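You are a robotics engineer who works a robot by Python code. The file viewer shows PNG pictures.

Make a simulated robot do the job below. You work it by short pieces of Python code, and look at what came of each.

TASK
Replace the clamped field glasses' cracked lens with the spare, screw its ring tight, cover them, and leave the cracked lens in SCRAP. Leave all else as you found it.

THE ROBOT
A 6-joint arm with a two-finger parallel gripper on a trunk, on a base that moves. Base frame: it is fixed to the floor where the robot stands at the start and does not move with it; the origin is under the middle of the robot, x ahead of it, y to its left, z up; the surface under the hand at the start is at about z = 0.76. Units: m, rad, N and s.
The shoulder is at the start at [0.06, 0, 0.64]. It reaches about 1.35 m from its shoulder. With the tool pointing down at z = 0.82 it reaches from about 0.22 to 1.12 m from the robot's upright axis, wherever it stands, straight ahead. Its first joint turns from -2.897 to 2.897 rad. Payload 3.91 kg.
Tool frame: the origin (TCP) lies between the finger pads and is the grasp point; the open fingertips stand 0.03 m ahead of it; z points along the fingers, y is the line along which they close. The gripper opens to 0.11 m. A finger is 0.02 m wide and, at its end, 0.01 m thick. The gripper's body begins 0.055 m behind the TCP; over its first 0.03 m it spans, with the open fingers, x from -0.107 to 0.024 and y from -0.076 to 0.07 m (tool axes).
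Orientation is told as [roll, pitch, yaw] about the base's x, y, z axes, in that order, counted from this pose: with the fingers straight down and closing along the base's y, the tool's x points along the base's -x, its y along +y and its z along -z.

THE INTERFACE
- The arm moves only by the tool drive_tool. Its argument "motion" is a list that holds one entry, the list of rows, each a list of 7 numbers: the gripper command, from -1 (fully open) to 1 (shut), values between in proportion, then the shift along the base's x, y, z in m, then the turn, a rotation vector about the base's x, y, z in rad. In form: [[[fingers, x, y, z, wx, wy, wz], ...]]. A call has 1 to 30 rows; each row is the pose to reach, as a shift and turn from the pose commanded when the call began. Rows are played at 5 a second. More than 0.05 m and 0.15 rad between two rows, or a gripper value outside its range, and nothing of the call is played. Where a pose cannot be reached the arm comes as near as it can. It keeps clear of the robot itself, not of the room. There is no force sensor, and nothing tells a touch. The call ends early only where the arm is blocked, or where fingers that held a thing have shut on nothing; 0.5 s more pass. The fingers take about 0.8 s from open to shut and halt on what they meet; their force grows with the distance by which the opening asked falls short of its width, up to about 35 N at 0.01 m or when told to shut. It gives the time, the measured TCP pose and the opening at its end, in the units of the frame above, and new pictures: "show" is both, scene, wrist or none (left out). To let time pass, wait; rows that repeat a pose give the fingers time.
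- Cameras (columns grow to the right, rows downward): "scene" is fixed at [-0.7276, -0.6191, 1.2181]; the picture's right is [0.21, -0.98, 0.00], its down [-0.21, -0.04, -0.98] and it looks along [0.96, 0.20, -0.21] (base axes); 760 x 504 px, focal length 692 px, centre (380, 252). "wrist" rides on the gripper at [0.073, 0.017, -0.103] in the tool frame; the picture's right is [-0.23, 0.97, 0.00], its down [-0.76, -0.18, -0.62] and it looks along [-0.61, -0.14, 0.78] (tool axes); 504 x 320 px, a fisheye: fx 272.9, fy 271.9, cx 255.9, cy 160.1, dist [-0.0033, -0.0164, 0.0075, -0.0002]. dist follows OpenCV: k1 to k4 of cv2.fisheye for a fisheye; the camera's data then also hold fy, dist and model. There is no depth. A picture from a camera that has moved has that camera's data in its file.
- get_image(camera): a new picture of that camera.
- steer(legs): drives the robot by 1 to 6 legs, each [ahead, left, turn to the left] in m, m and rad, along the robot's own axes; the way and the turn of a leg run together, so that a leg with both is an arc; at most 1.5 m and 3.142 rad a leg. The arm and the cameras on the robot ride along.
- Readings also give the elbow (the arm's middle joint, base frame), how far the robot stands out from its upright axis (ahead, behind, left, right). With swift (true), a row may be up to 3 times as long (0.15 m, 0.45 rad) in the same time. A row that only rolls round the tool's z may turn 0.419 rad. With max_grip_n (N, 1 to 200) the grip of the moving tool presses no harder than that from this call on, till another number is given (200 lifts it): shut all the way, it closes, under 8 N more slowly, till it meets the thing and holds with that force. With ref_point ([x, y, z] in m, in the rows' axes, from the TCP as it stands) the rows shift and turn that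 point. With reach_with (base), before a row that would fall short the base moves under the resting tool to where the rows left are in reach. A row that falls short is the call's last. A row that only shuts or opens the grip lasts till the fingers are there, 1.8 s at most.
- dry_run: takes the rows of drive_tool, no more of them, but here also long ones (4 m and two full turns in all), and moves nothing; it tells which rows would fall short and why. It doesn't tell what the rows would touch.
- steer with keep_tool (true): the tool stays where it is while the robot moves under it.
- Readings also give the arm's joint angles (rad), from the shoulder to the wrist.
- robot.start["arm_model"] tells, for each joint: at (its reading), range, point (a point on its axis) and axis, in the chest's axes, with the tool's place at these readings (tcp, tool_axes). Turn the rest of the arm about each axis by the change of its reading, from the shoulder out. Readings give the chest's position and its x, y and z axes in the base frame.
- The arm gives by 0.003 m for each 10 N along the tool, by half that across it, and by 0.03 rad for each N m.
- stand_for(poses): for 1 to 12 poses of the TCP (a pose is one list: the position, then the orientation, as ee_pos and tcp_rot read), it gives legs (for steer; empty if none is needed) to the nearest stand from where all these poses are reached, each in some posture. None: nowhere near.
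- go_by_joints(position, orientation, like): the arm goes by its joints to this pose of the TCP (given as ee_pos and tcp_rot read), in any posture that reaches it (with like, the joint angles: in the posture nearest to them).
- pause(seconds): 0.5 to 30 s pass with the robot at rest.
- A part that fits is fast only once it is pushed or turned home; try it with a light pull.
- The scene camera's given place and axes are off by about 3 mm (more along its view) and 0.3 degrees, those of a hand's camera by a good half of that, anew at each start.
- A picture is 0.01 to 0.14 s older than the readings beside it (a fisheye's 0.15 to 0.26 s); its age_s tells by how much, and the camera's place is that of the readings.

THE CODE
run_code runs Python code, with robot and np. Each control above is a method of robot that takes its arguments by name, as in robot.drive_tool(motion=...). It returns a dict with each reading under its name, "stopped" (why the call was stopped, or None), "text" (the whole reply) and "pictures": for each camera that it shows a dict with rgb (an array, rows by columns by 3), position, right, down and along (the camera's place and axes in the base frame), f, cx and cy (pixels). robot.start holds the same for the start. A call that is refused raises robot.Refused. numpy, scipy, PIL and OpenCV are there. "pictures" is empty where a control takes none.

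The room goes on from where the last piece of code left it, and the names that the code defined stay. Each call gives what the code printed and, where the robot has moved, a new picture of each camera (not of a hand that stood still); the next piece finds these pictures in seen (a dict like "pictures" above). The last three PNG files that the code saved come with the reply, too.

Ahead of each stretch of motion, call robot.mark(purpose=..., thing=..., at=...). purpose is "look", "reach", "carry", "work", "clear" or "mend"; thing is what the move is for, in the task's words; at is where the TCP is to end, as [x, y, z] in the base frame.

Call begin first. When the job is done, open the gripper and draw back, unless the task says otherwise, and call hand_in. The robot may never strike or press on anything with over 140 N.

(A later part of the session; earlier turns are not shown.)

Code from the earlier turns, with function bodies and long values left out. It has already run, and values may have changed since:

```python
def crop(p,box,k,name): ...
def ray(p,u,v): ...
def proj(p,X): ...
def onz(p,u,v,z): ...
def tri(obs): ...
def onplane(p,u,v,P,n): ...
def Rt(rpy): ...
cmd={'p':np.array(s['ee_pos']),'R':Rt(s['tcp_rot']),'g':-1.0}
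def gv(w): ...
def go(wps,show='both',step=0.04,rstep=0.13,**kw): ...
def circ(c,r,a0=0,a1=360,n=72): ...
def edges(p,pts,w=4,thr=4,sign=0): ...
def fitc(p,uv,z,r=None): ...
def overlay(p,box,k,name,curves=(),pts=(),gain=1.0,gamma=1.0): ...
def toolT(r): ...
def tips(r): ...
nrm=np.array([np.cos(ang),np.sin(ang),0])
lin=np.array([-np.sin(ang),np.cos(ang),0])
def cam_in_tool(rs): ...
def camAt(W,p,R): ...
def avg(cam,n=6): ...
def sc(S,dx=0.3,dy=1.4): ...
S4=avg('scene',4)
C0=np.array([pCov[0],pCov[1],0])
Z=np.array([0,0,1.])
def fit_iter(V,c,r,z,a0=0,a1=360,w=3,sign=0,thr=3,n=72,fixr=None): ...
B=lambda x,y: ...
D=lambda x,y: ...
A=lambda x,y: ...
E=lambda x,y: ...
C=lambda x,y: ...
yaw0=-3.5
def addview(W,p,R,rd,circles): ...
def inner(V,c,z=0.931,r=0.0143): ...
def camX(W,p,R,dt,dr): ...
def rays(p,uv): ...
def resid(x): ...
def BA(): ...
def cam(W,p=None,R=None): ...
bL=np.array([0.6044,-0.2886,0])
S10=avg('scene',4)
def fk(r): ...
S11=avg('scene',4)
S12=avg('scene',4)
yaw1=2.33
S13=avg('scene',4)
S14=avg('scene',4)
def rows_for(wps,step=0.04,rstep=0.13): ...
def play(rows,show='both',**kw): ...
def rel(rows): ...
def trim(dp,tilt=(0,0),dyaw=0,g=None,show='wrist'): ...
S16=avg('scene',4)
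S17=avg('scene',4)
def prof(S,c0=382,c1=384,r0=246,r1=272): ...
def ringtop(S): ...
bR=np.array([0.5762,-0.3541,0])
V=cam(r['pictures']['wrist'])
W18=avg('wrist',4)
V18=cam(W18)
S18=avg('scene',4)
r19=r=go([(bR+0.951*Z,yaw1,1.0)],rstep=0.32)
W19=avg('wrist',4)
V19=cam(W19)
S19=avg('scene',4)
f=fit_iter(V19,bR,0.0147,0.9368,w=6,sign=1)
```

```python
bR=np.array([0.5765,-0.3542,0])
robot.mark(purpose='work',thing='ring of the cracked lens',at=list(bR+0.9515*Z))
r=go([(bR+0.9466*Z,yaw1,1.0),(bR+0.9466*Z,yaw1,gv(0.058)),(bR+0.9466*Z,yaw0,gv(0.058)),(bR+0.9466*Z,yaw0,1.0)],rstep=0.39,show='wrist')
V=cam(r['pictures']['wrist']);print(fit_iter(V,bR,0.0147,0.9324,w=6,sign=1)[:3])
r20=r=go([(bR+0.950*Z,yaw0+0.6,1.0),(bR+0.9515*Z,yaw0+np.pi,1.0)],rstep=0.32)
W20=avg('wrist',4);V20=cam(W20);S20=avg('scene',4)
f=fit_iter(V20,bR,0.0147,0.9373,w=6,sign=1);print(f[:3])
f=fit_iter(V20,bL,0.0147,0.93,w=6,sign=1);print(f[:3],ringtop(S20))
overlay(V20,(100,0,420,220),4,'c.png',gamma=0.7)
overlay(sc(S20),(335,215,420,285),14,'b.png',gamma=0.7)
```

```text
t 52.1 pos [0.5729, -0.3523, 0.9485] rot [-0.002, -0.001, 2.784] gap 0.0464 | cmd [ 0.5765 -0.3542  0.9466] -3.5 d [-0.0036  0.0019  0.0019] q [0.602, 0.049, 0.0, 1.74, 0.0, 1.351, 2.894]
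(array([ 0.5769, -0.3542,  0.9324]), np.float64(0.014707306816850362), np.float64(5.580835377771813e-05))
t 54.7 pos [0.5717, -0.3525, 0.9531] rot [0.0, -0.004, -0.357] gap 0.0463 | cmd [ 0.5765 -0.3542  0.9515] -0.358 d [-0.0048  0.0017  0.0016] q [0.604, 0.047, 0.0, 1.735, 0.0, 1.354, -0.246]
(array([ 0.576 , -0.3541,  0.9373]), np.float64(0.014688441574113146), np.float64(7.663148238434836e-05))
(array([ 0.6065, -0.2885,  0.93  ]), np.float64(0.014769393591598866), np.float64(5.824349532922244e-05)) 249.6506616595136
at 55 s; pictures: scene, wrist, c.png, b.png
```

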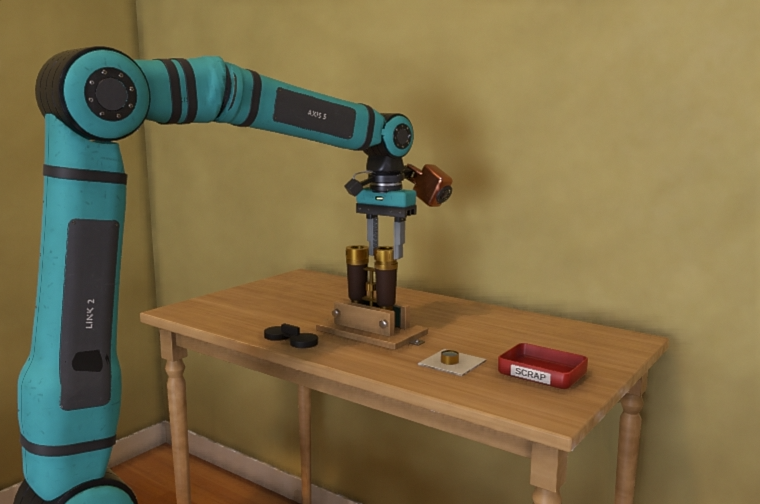

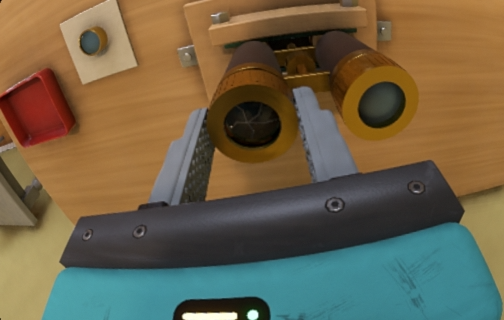

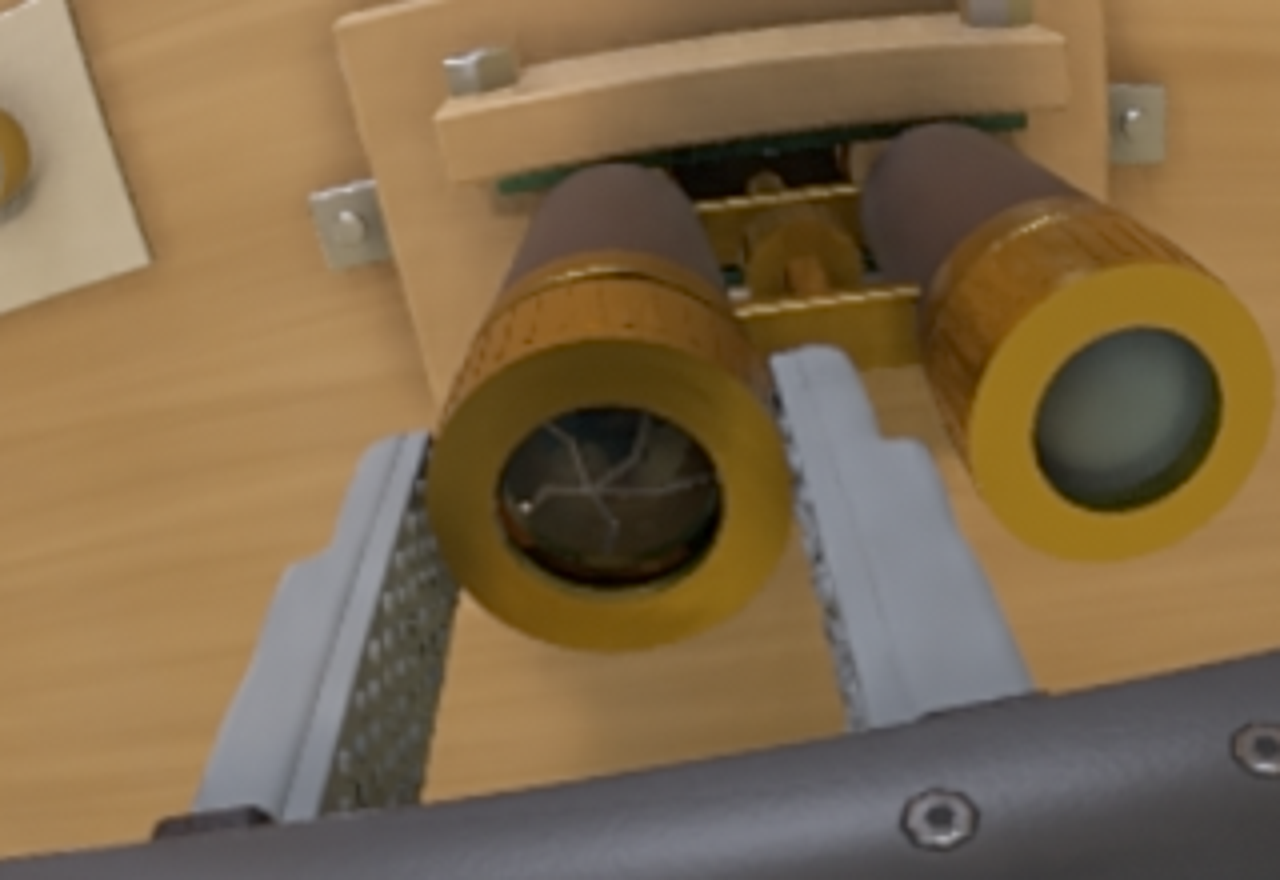

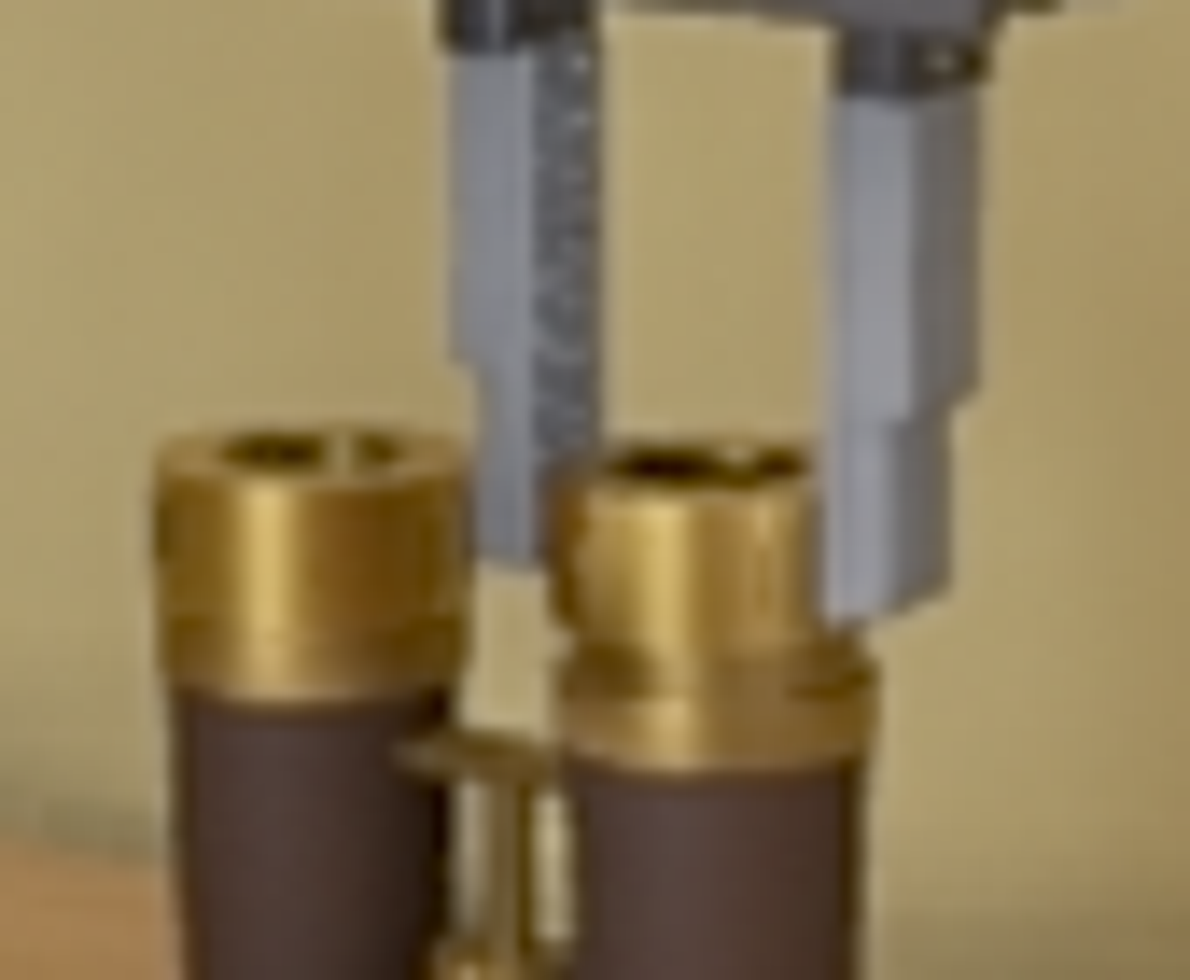

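```python
yawM=yaw0+np.pi
spotRing=C0+0.055*nrm-0.19*lin
robot.mark(purpose='carry',thing='ring of the cracked lens',at=list(spotRing+0.795*Z))
r21=r=go([(bR+0.967*Z,yawM,1.0,0.006),(bR+0.985*Z,yawM,1.0,0.012)])
W21=avg('wrist',4);V21=cam(W21);S21=avg('scene',5)
overlay(V21,(100,0,420,220),4,'c.png',gamma=0.7)
overlay(sc(S21),(335,215,420,285),14,'b.png',gamma=0.7)
```

```text
t 56.2 pos [0.5746, -0.352, 0.9864] rot [-0.003, 0.0, -0.36] gap 0.0463 | cmd [ 0.5765 -0.3542  0.985 ] -0.358 d [-0.0019  0.0022  0.0014] q [0.6, 0.042, 0.0, 1.679, 0.0, 1.415, -0.243]
at 56 s; pictures: scene, wrist, c.png, b.png
```

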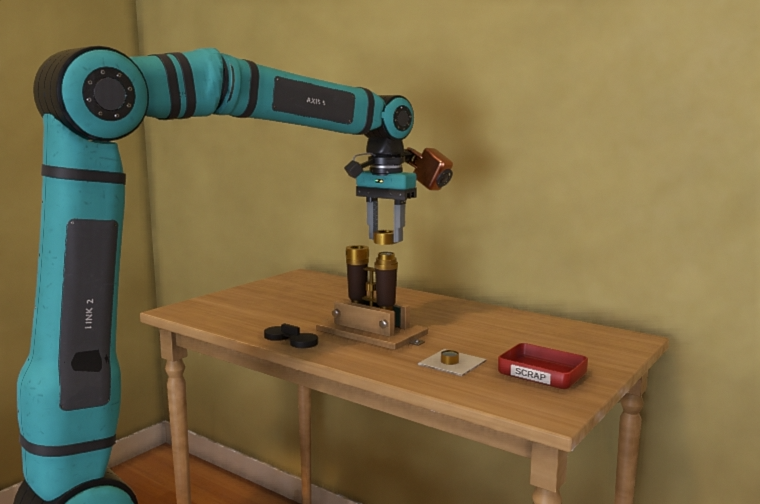

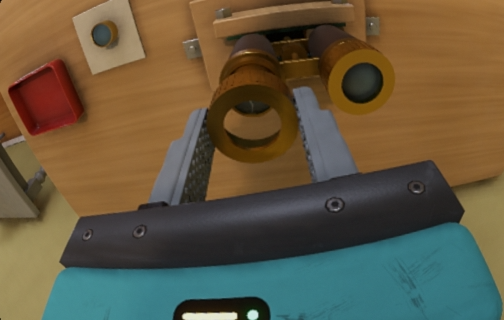

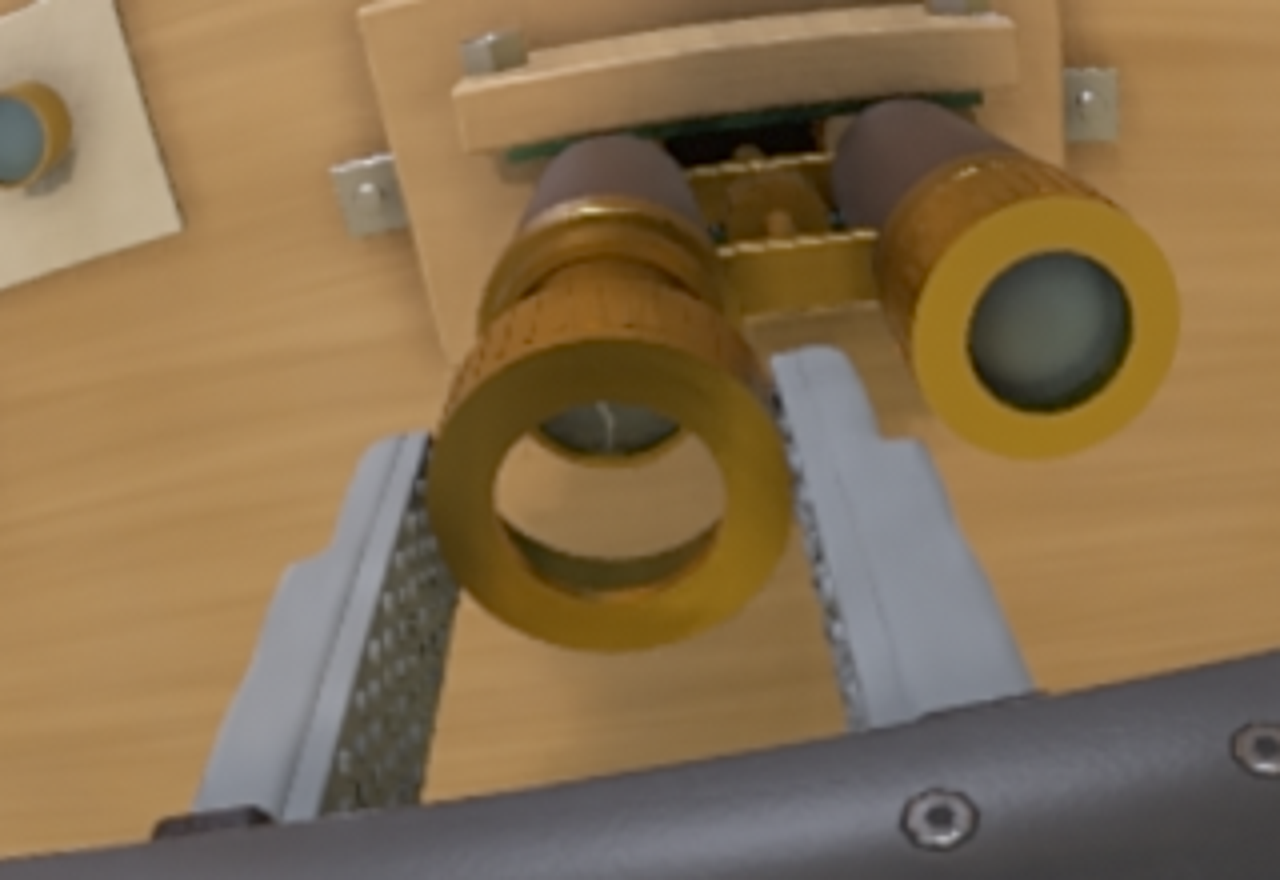

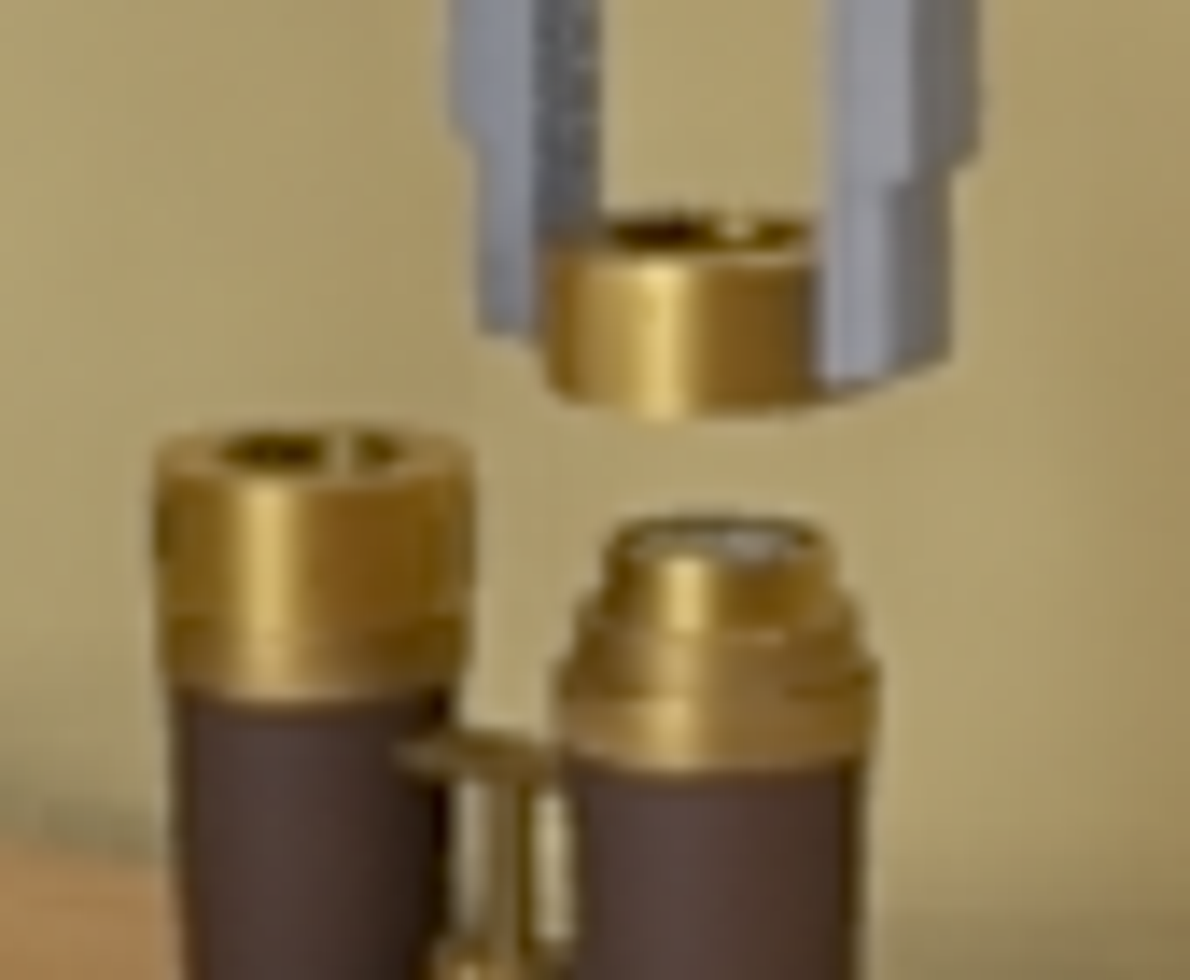

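```python
def curve(p1,p2,yaw,g,n=None,step=0.04):
    """quadratic Bezier from the commanded pose via control p1 to p2, as waypoints"""
    p0=cmd['p'];t=np.linspace(0,1,200)[:,None];P=(1-t)**2*p0+2*t*(1-t)*p1+t**2*p2
    L=np.r_[0,np.cumsum(np.linalg.norm(np.diff(P,axis=0),axis=1))]
    n=int(max(np.ceil(L[-1]/step),np.ceil(abs(yaw-cmd['yaw'])/0.128)))
    return [(np.array([np.interp(L[-1]*i/n,L,P[:,k]) for k in range(3)]),cmd['yaw']+(yaw-cmd['yaw'])*i/n,cmd['g']+(g-cmd['g'])*i/n,0.049) for i in range(1,n+1)]
r22=r=go(curve(spotRing+0.99*Z,spotRing+0.83*Z,yawM,1.0)+[(spotRing+0.802*Z,yawM,1.0,0.015),(spotRing+0.7945*Z,yawM,1.0,0.004)])
W22=avg('wrist',4);V22=cam(W22);S22=avg('scene',4)
print(fit_iter(V22,spotRing,0.0147,0.7945-0.0142,w=6,sign=0)[:3])
overlay(V22,(100,0,420,220),4,'c.png',gamma=0.7)
overlay(sc(S22),(410,295,510,380),12,'b.png',[circ(spotRing+(0.7945-0.0142)*Z,0.0233),circ(spotRing+(0.7945-0.036)*Z,0.0233)],gamma=0.7)
overlay(sc(S21),(335,215,420,285),12,'a.png',[circ(bR+(0.985-0.0142)*Z,0.0233),circ(bR+(0.985-0.036)*Z,0.0233)],gamma=0.7)
```

```text
t 58.9 pos [0.5591, -0.5136, 0.7952] rot [-0.002, -0.002, -0.36] gap 0.0463 | cmd [ 0.5619 -0.516   0.7945] -0.358 d [-0.0028  0.0024  0.0007] q [0.801, 0.264, 0.0, 1.758, 0.0, 1.115, -0.443]
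(array([ 0.5614, -0.516 ,  0.7803]), np.float64(0.014792420484056672), np.float64(6.30406728329494e-05))
at 59 s; pictures: scene, wrist, c.png, b.png, a.png
```

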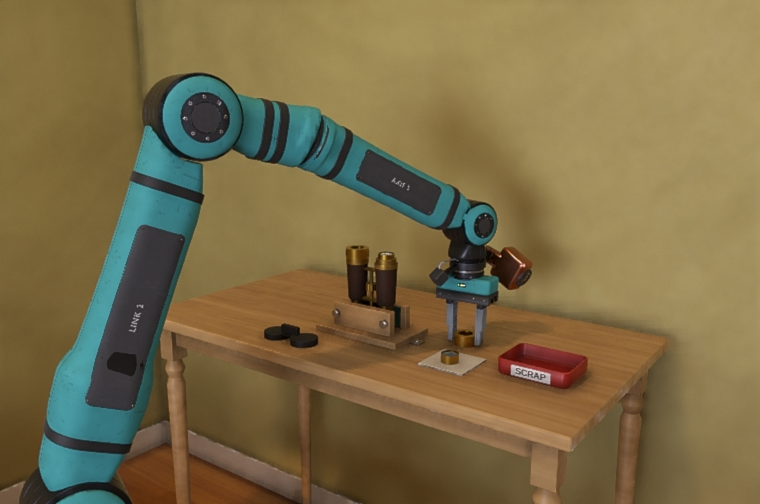

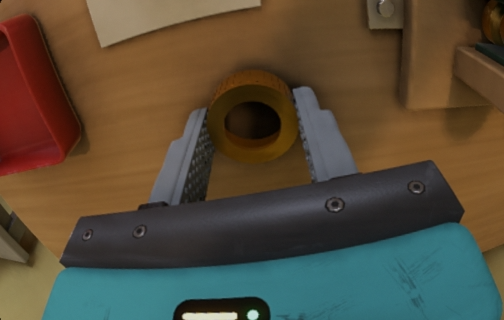

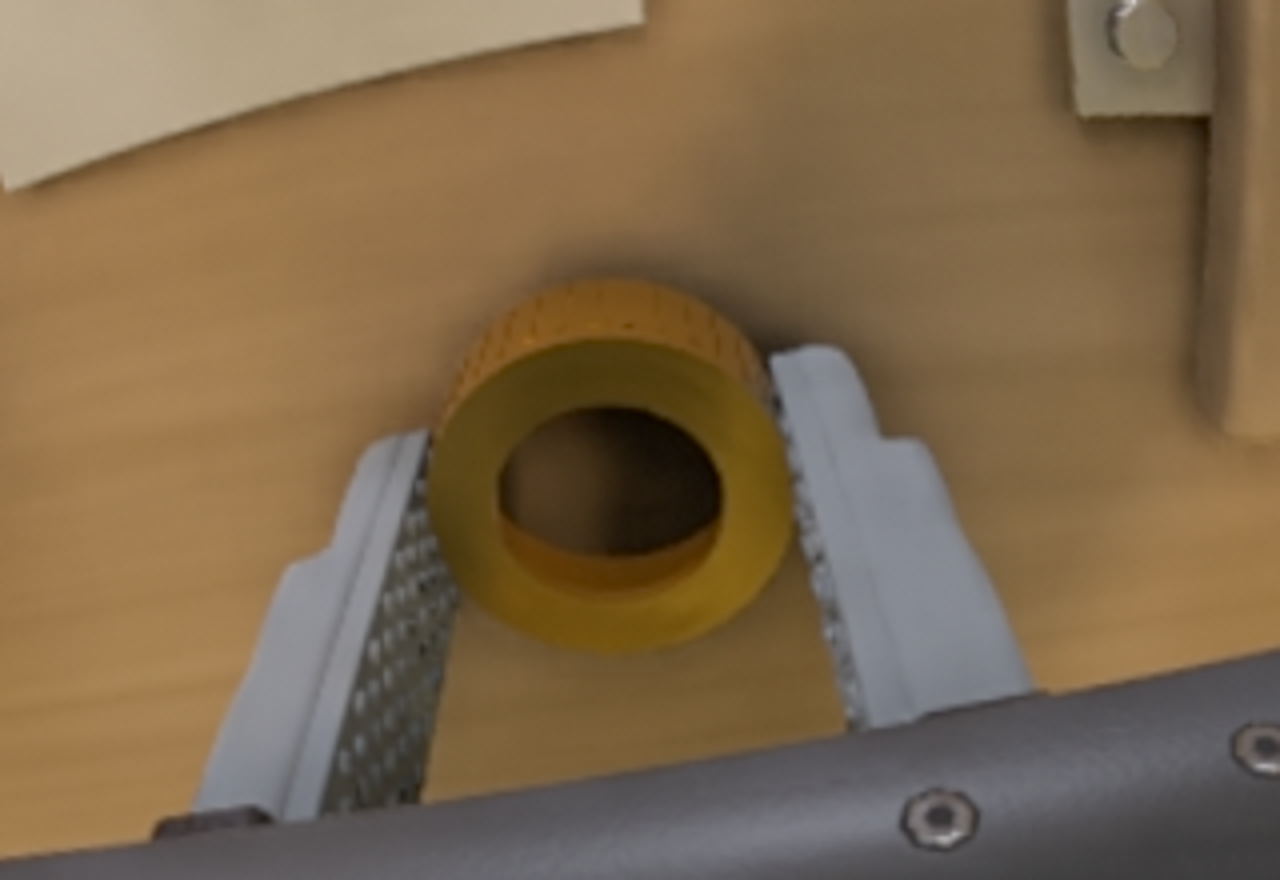

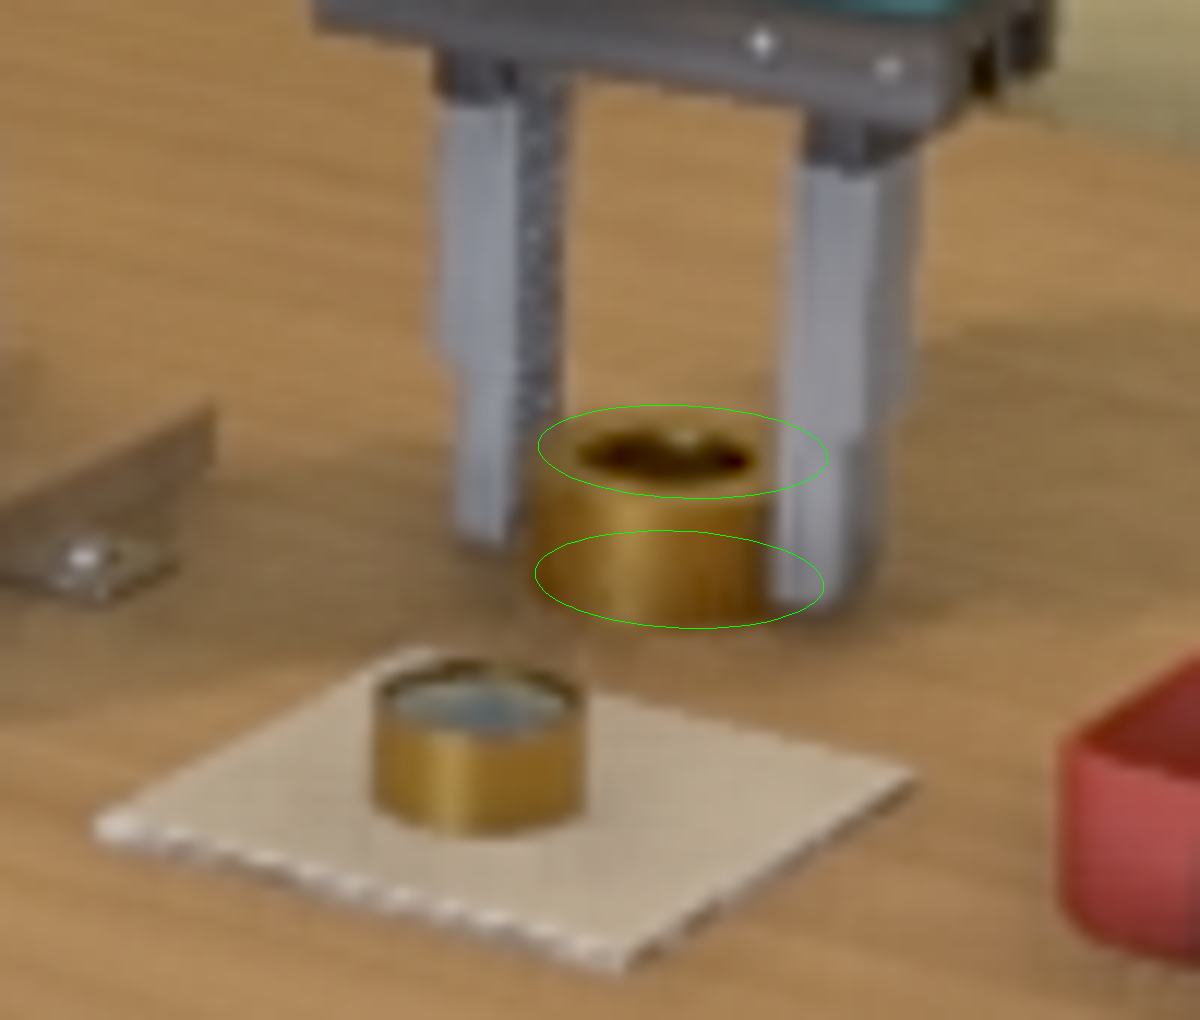

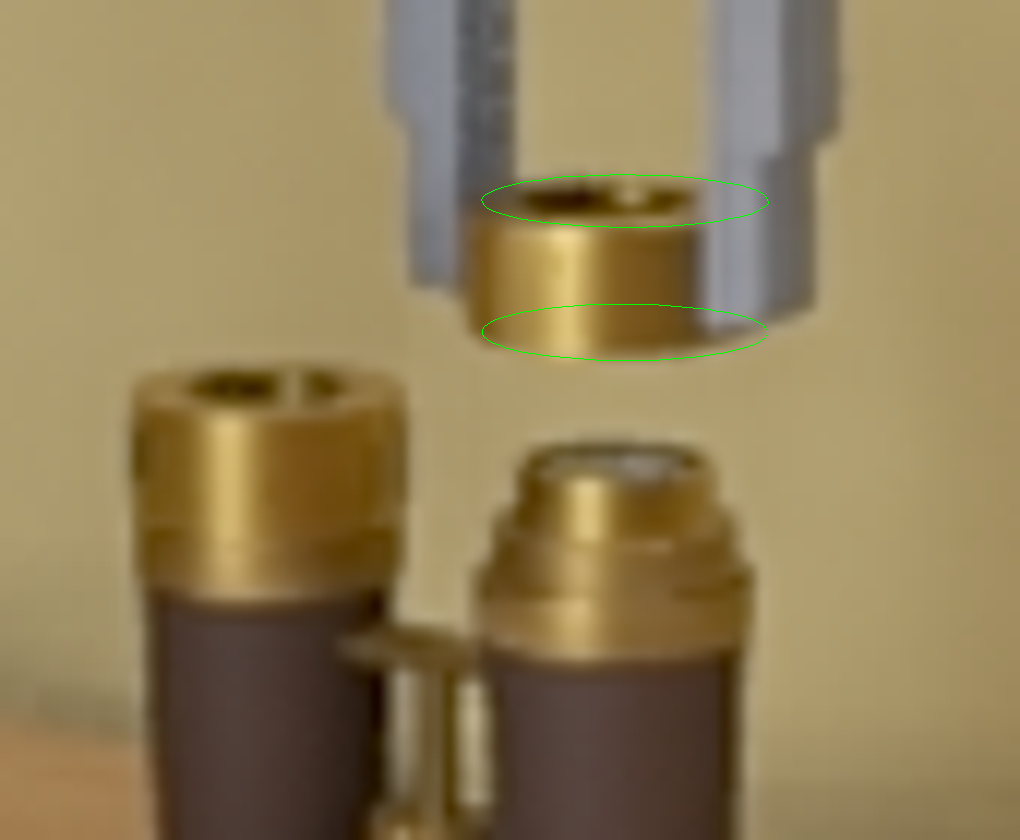

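```python
robot.mark(purpose='clear',thing='ring of the cracked lens',at=list(spotRing+0.83*Z))
r23=r=go([(cmd['p'],yawM,gv(0.06)),(spotRing+0.83*Z,yawM,gv(0.06),0.02)],show='wrist')
V23=cam(r['pictures']['wrist']);print(fit_iter(V23,spotRing,0.0147,0.7803,w=6,sign=0)[:3])
bR=np.array([0.5762,-0.3543,0])
robot.mark(purpose='reach',thing='cracked lens',at=list(bR+0.949*Z))
r24=r=go(curve(spotRing+1.0*Z,bR+0.98*Z,yawM,gv(0.048)))
W24=avg('wrist',4);V24=cam(W24);S24=avg('scene',4)
print(fit_iter(V24,bL,0.0147,0.93,w=6,sign=1)[:3])
cv=[circ(bR+0.927*Z,0.0163),circ(bR+0.917*Z,0.02),circ(bR+0.909*Z,0.0228)]
overlay(V24,(190,30,320,150),9,'c.png',gamma=0.7)
overlay(V24,(190,30,320,150),9,'a.png',cv,gamma=0.7)
overlay(sc(S24),(335,215,420,285),14,'b.png',cv,gamma=0.7)
```

```text
t 60.3 pos [0.5583, -0.5154, 0.8302] rot [-0.002, 0.0, -0.36] gap 0.06 | cmd [ 0.5619 -0.516   0.83  ] -0.358 d [-0.0036  0.0006  0.0002] q [0.803, 0.246, 0.0, 1.714, 0.0, 1.18, -0.443]
(array([ 0.5607, -0.5151,  0.7803]), np.float64(0.01434516033686305), np.float64(7.376737788381514e-05))
t 62.2 pos [0.5729, -0.352, 0.9827] rot [-0.002, 0.0, -0.35] gap 0.0492 | cmd [ 0.5762 -0.3543  0.98  ] -0.358 d [-0.0033  0.0023  0.0027] q [0.602, 0.04, 0.0, 1.688, -0.003, 1.41, -0.25]
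(array([ 0.6075, -0.2889,  0.93  ]), np.float64(0.014606978368328407), np.float64(5.927749749797505e-05))
at 62 s; pictures: scene, wrist, c.png, a.png, b.png
```

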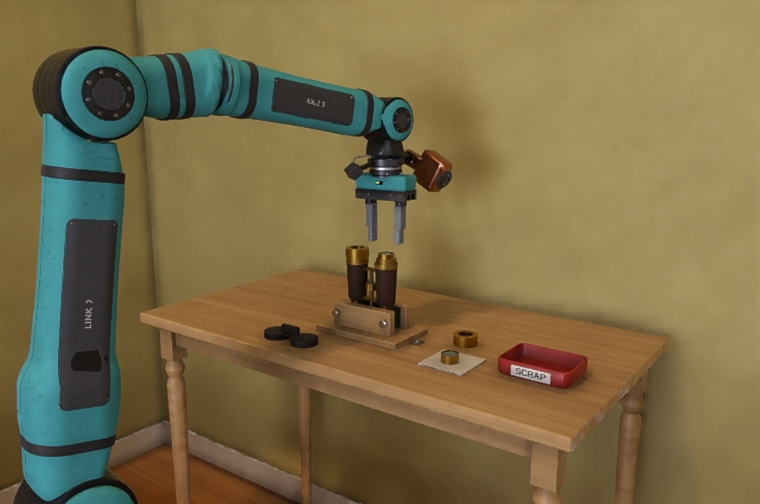

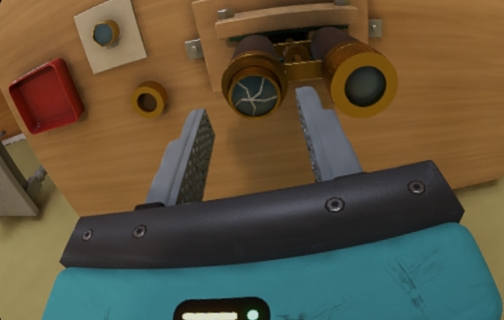

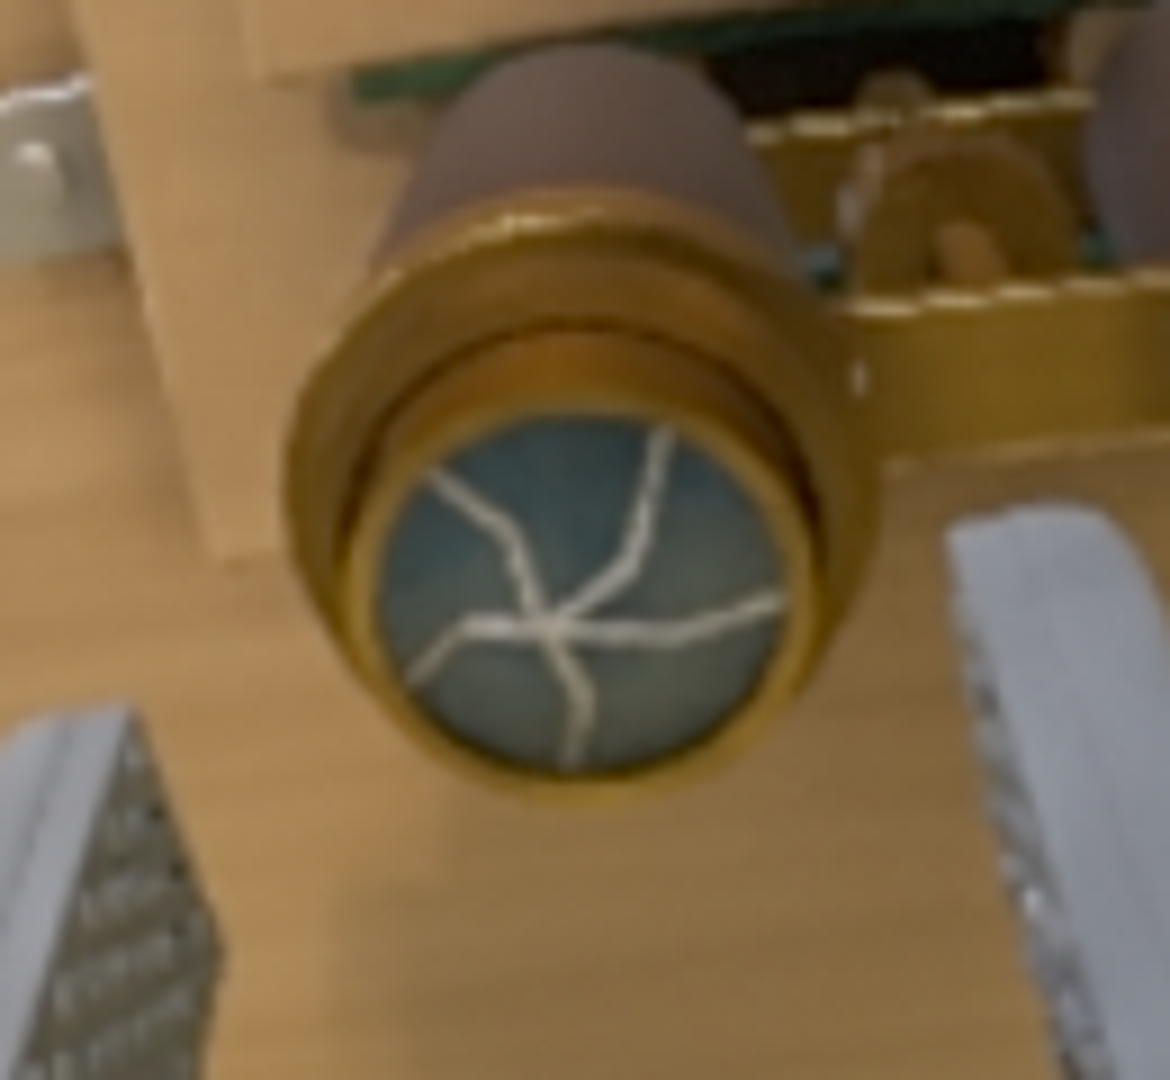

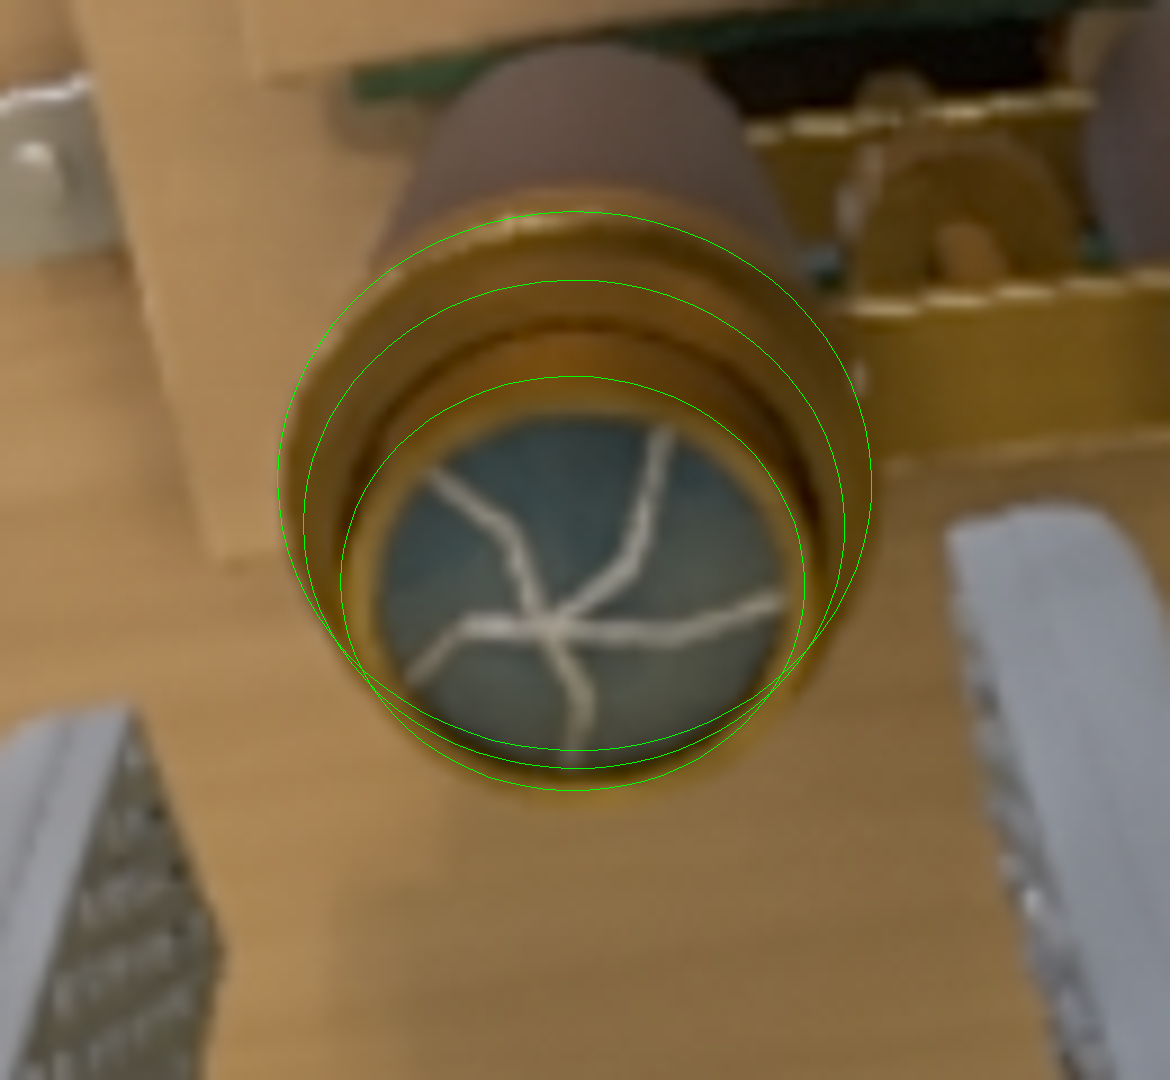

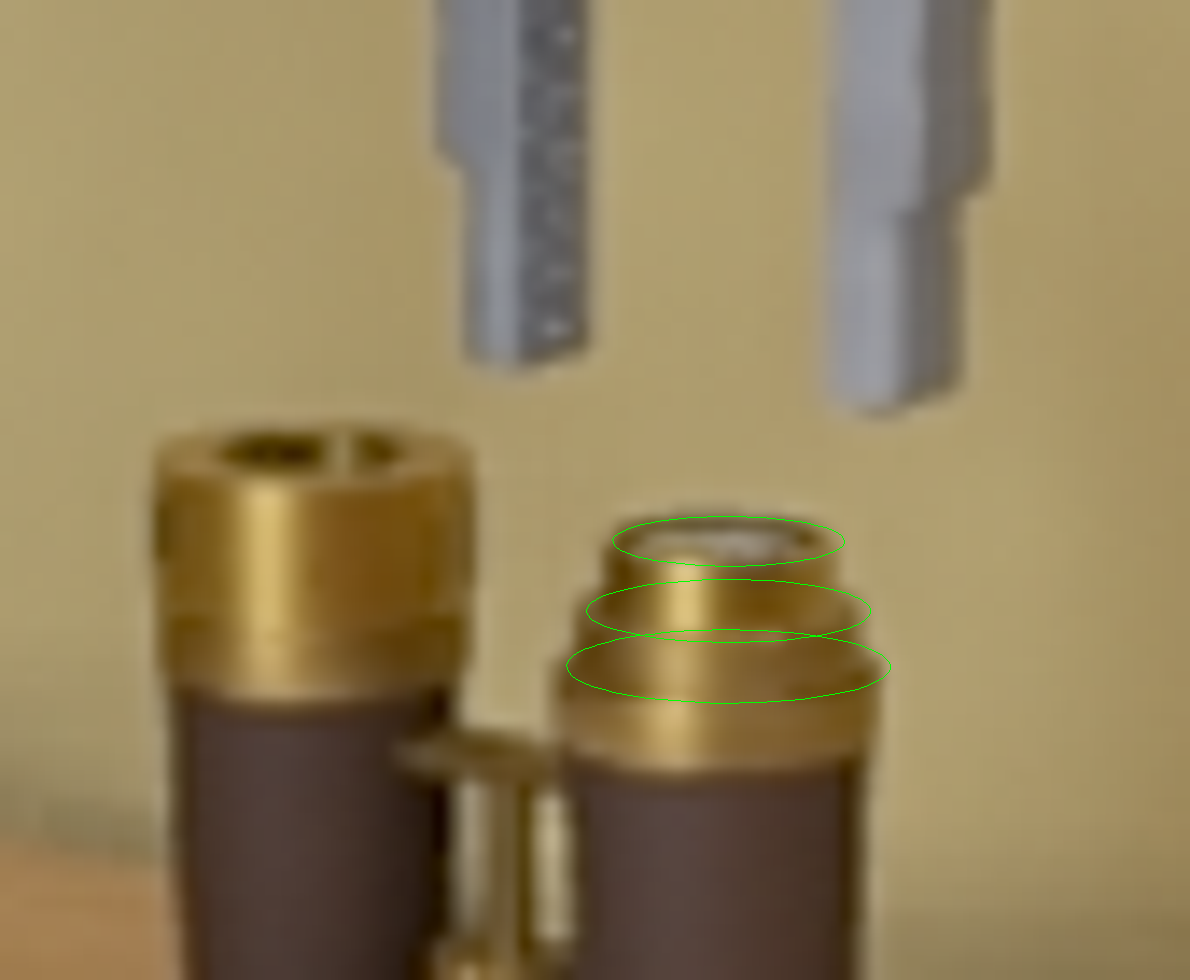

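```python
print(fit_iter(V24,bR+0.001*nrm,0.0145,0.928,w=3,sign=0)[:3])
bR=np.array([0.5768,-0.3544,0])
r25=r=go([(bR+0.950*Z,yawM,gv(0.046),0.012)])
W25=avg('wrist',4);V25=cam(W25);S25=avg('scene',4)
def rb(V):
    d=dict(V); a=V['rgb'].astype(float); g=(a[:,:,0]-a[:,:,2]); d['rgb']=np.stack([g,g,g],-1); return d
print(fit_iter(V25,bL,0.0147,0.93,w=6,sign=1)[:3]); f=fit_iter(rb(V25),bR,0.0145,0.928,w=4,sign=1);print(f[:3])
overlay(V25,(180,50,330,170),8,'c.png',[circ(f[0],f[1])],f[3],gamma=0.7)
overlay(sc(S25),(335,215,420,285),14,'b.png',gamma=0.7)
```

```text
(array([ 0.577 , -0.3542,  0.928 ]), np.float64(0.014561042725763211), np.float64(4.985414906031292e-05))
t 63.2 pos [0.5732, -0.3518, 0.9518] rot [-0.002, 0.002, -0.35] gap 0.0461 | cmd [ 0.5768 -0.3544  0.95  ] -0.358 d [-0.0036  0.0026  0.0018] q [0.6, 0.049, 0.0, 1.737, -0.003, 1.356, -0.25]
(array([ 0.607 , -0.2898,  0.93  ]), np.float64(0.014530343545936067), np.float64(5.408797892574903e-05))
(array([ 0.5767, -0.3545,  0.928 ]), np.float64(0.014379681088680162), np.float64(6.5962685929597115e-06))
at 63 s; pictures: scene, wrist, c.png, b.png
```

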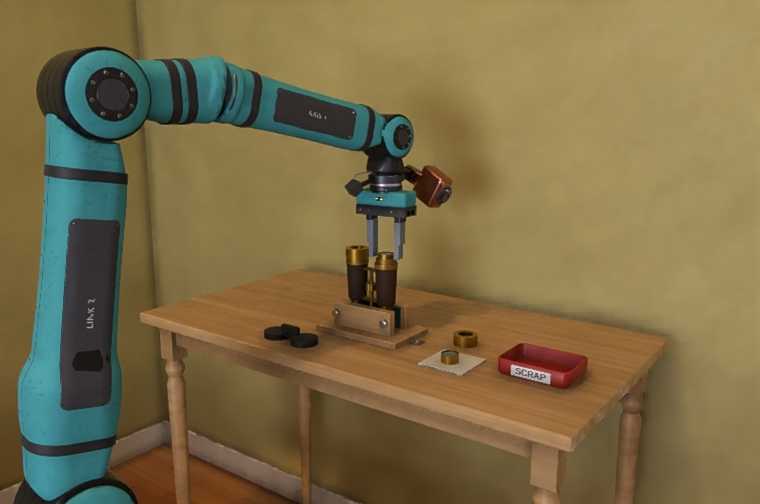

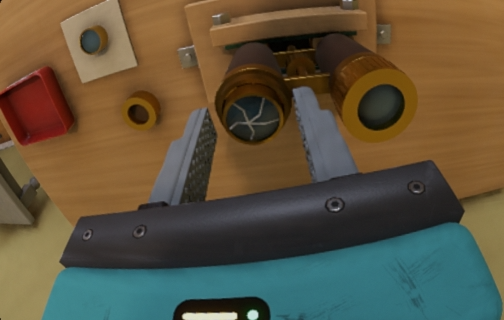

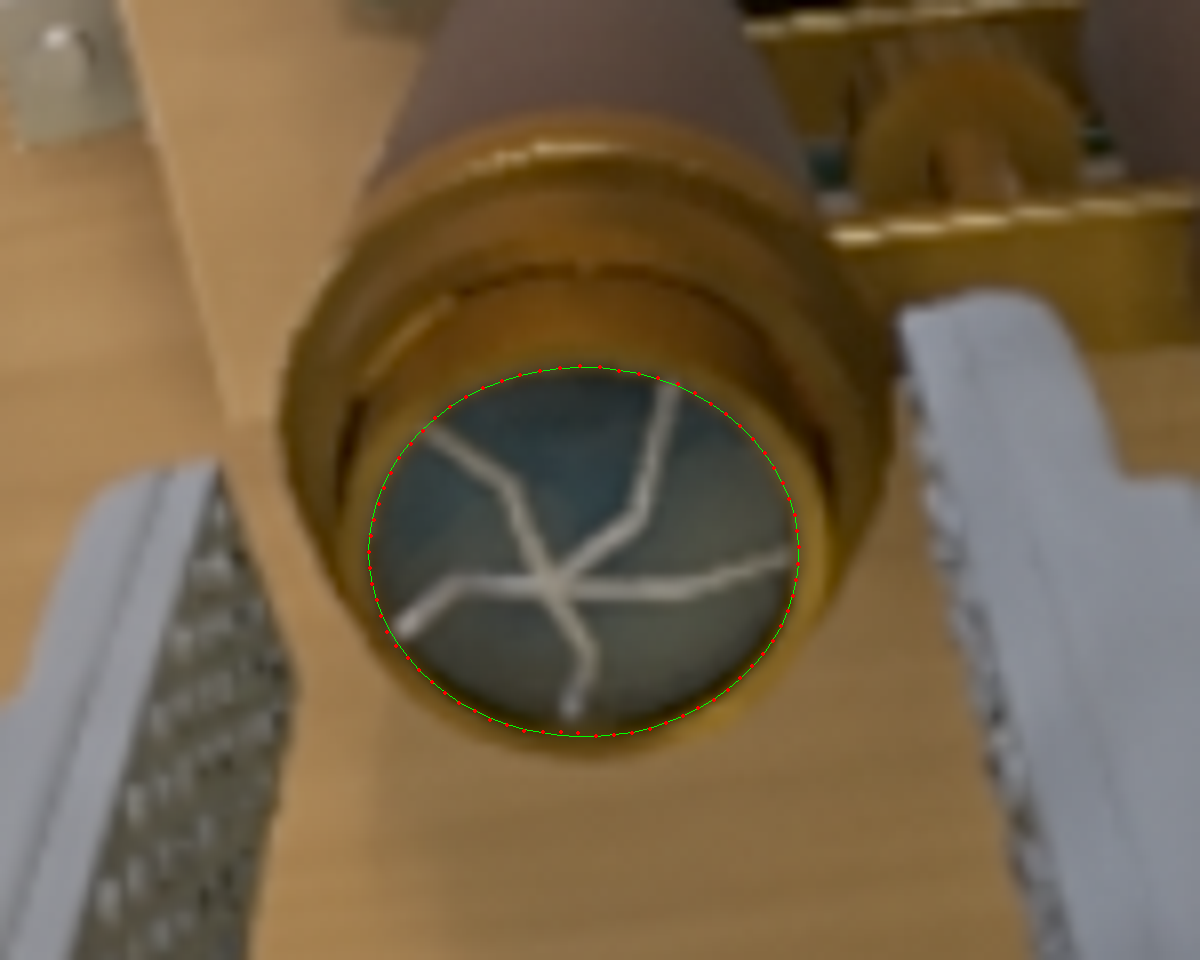

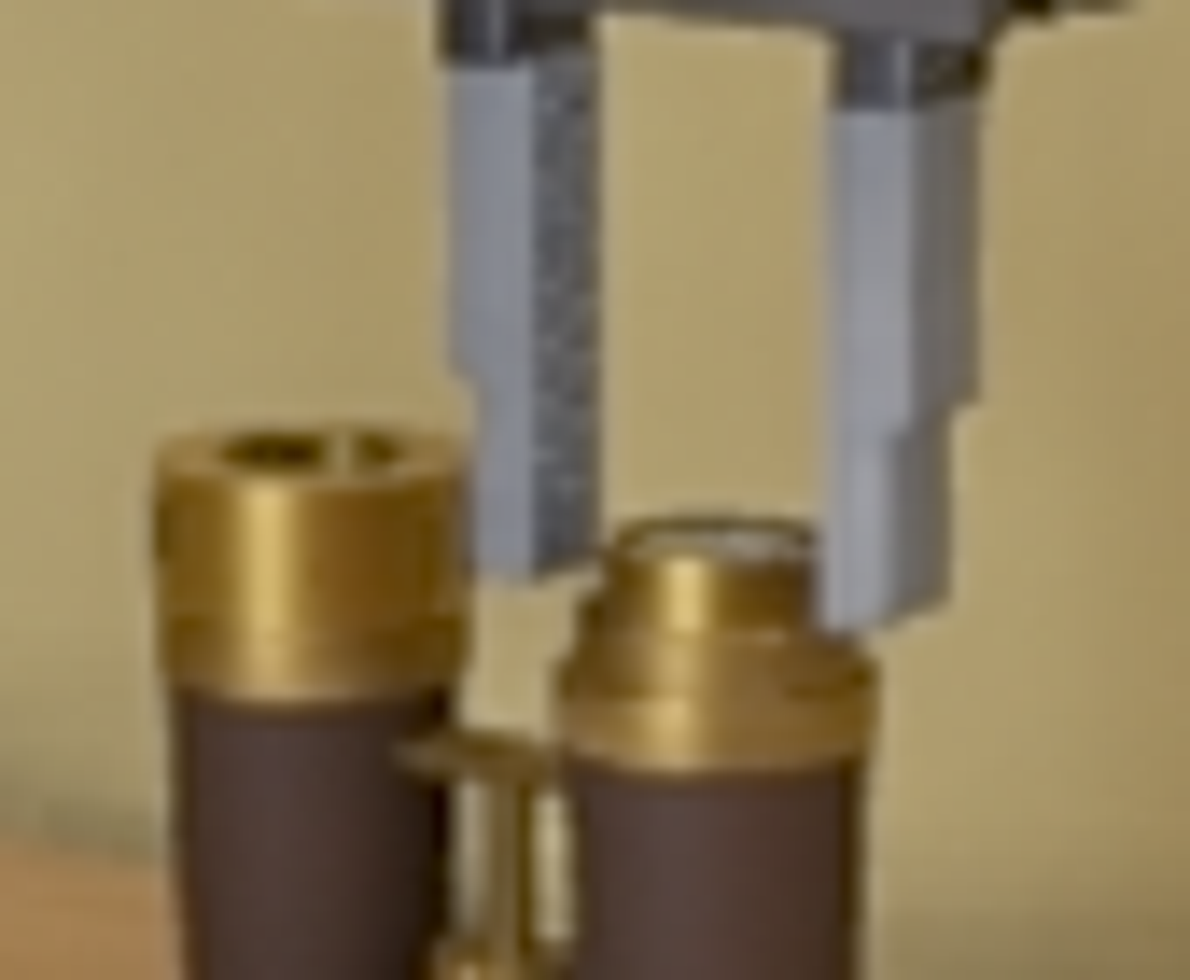

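```python
r26=r=go([(cmd['p'],yawM,1.0)],max_grip_n=12)
W26=avg('wrist',5);V26=cam(W26);S26=avg('scene',4)
print(fit_iter(V26,bL,0.0147,0.93,w=6,sign=1)[:3]); f=fit_iter(rb(V26),bR,0.0145,0.928,w=4,sign=1);print(f[:3])
assert 0.028<r['finger_gap']<0.035
robot.mark(purpose='carry',thing='cracked lens',at=[0.44,-0.655,0.80])
r27=r=go([(bR+0.962*Z,yawM,1.0,0.004),(bR+0.975*Z,yawM,1.0,0.01)])
W27=avg('wrist',5);V27=cam(W27);S27=avg('scene',5)
print(fit_iter(V27,bL,0.0147,0.93,w=6,sign=1)[:3]); f=fit_iter(rb(V27),bR,0.0145,0.953,w=4,sign=1);print(f[:3])
overlay(V27,(180,40,330,170),8,'c.png',[circ(f[0],f[1])],gamma=0.7)
overlay(sc(S27),(335,215,420,285),14,'b.png',gamma=0.7)
overlay(V27,(0,0,180,150),7,'a.png',gamma=0.7)
```

```text
t 64.8 pos [0.5745, -0.3532, 0.9517] rot [-0.002, -0.001, -0.351] gap 0.0321 | cmd [ 0.5768 -0.3544  0.95  ] -0.358 d [-0.0023  0.0012  0.0017] q [0.602, 0.047, 0.0, 1.737, -0.002, 1.353, -0.25]
(array([ 0.6078, -0.2888,  0.93  ]), np.float64(0.01477785286845109), np.float64(9.303613573506675e-06))
(array([ 0.5777, -0.3548,  0.928 ]), np.float64(0.014598160327771996), np.float64(6.321943879634539e-05))
t 66.2 pos [0.5723, -0.3526, 0.9761] rot [-0.002, -0.003, -0.351] gap 0.0321 | cmd [ 0.5768 -0.3544  0.975 ] -0.358 d [-0.0045  0.0018  0.0011] q [0.602, 0.042, 0.0, 1.696, -0.002, 1.396, -0.251]
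(array([ 0.608 , -0.2888,  0.93  ]), np.float64(0.014780506935113362), np.float64(5.65461149541098e-05))
(array([ 0.5776, -0.3548,  0.953 ]), np.float64(0.014642629361976208), np.float64(6.925115431921213e-05))
at 66 s; pictures: scene, wrist, c.png, b.png, a.png
```

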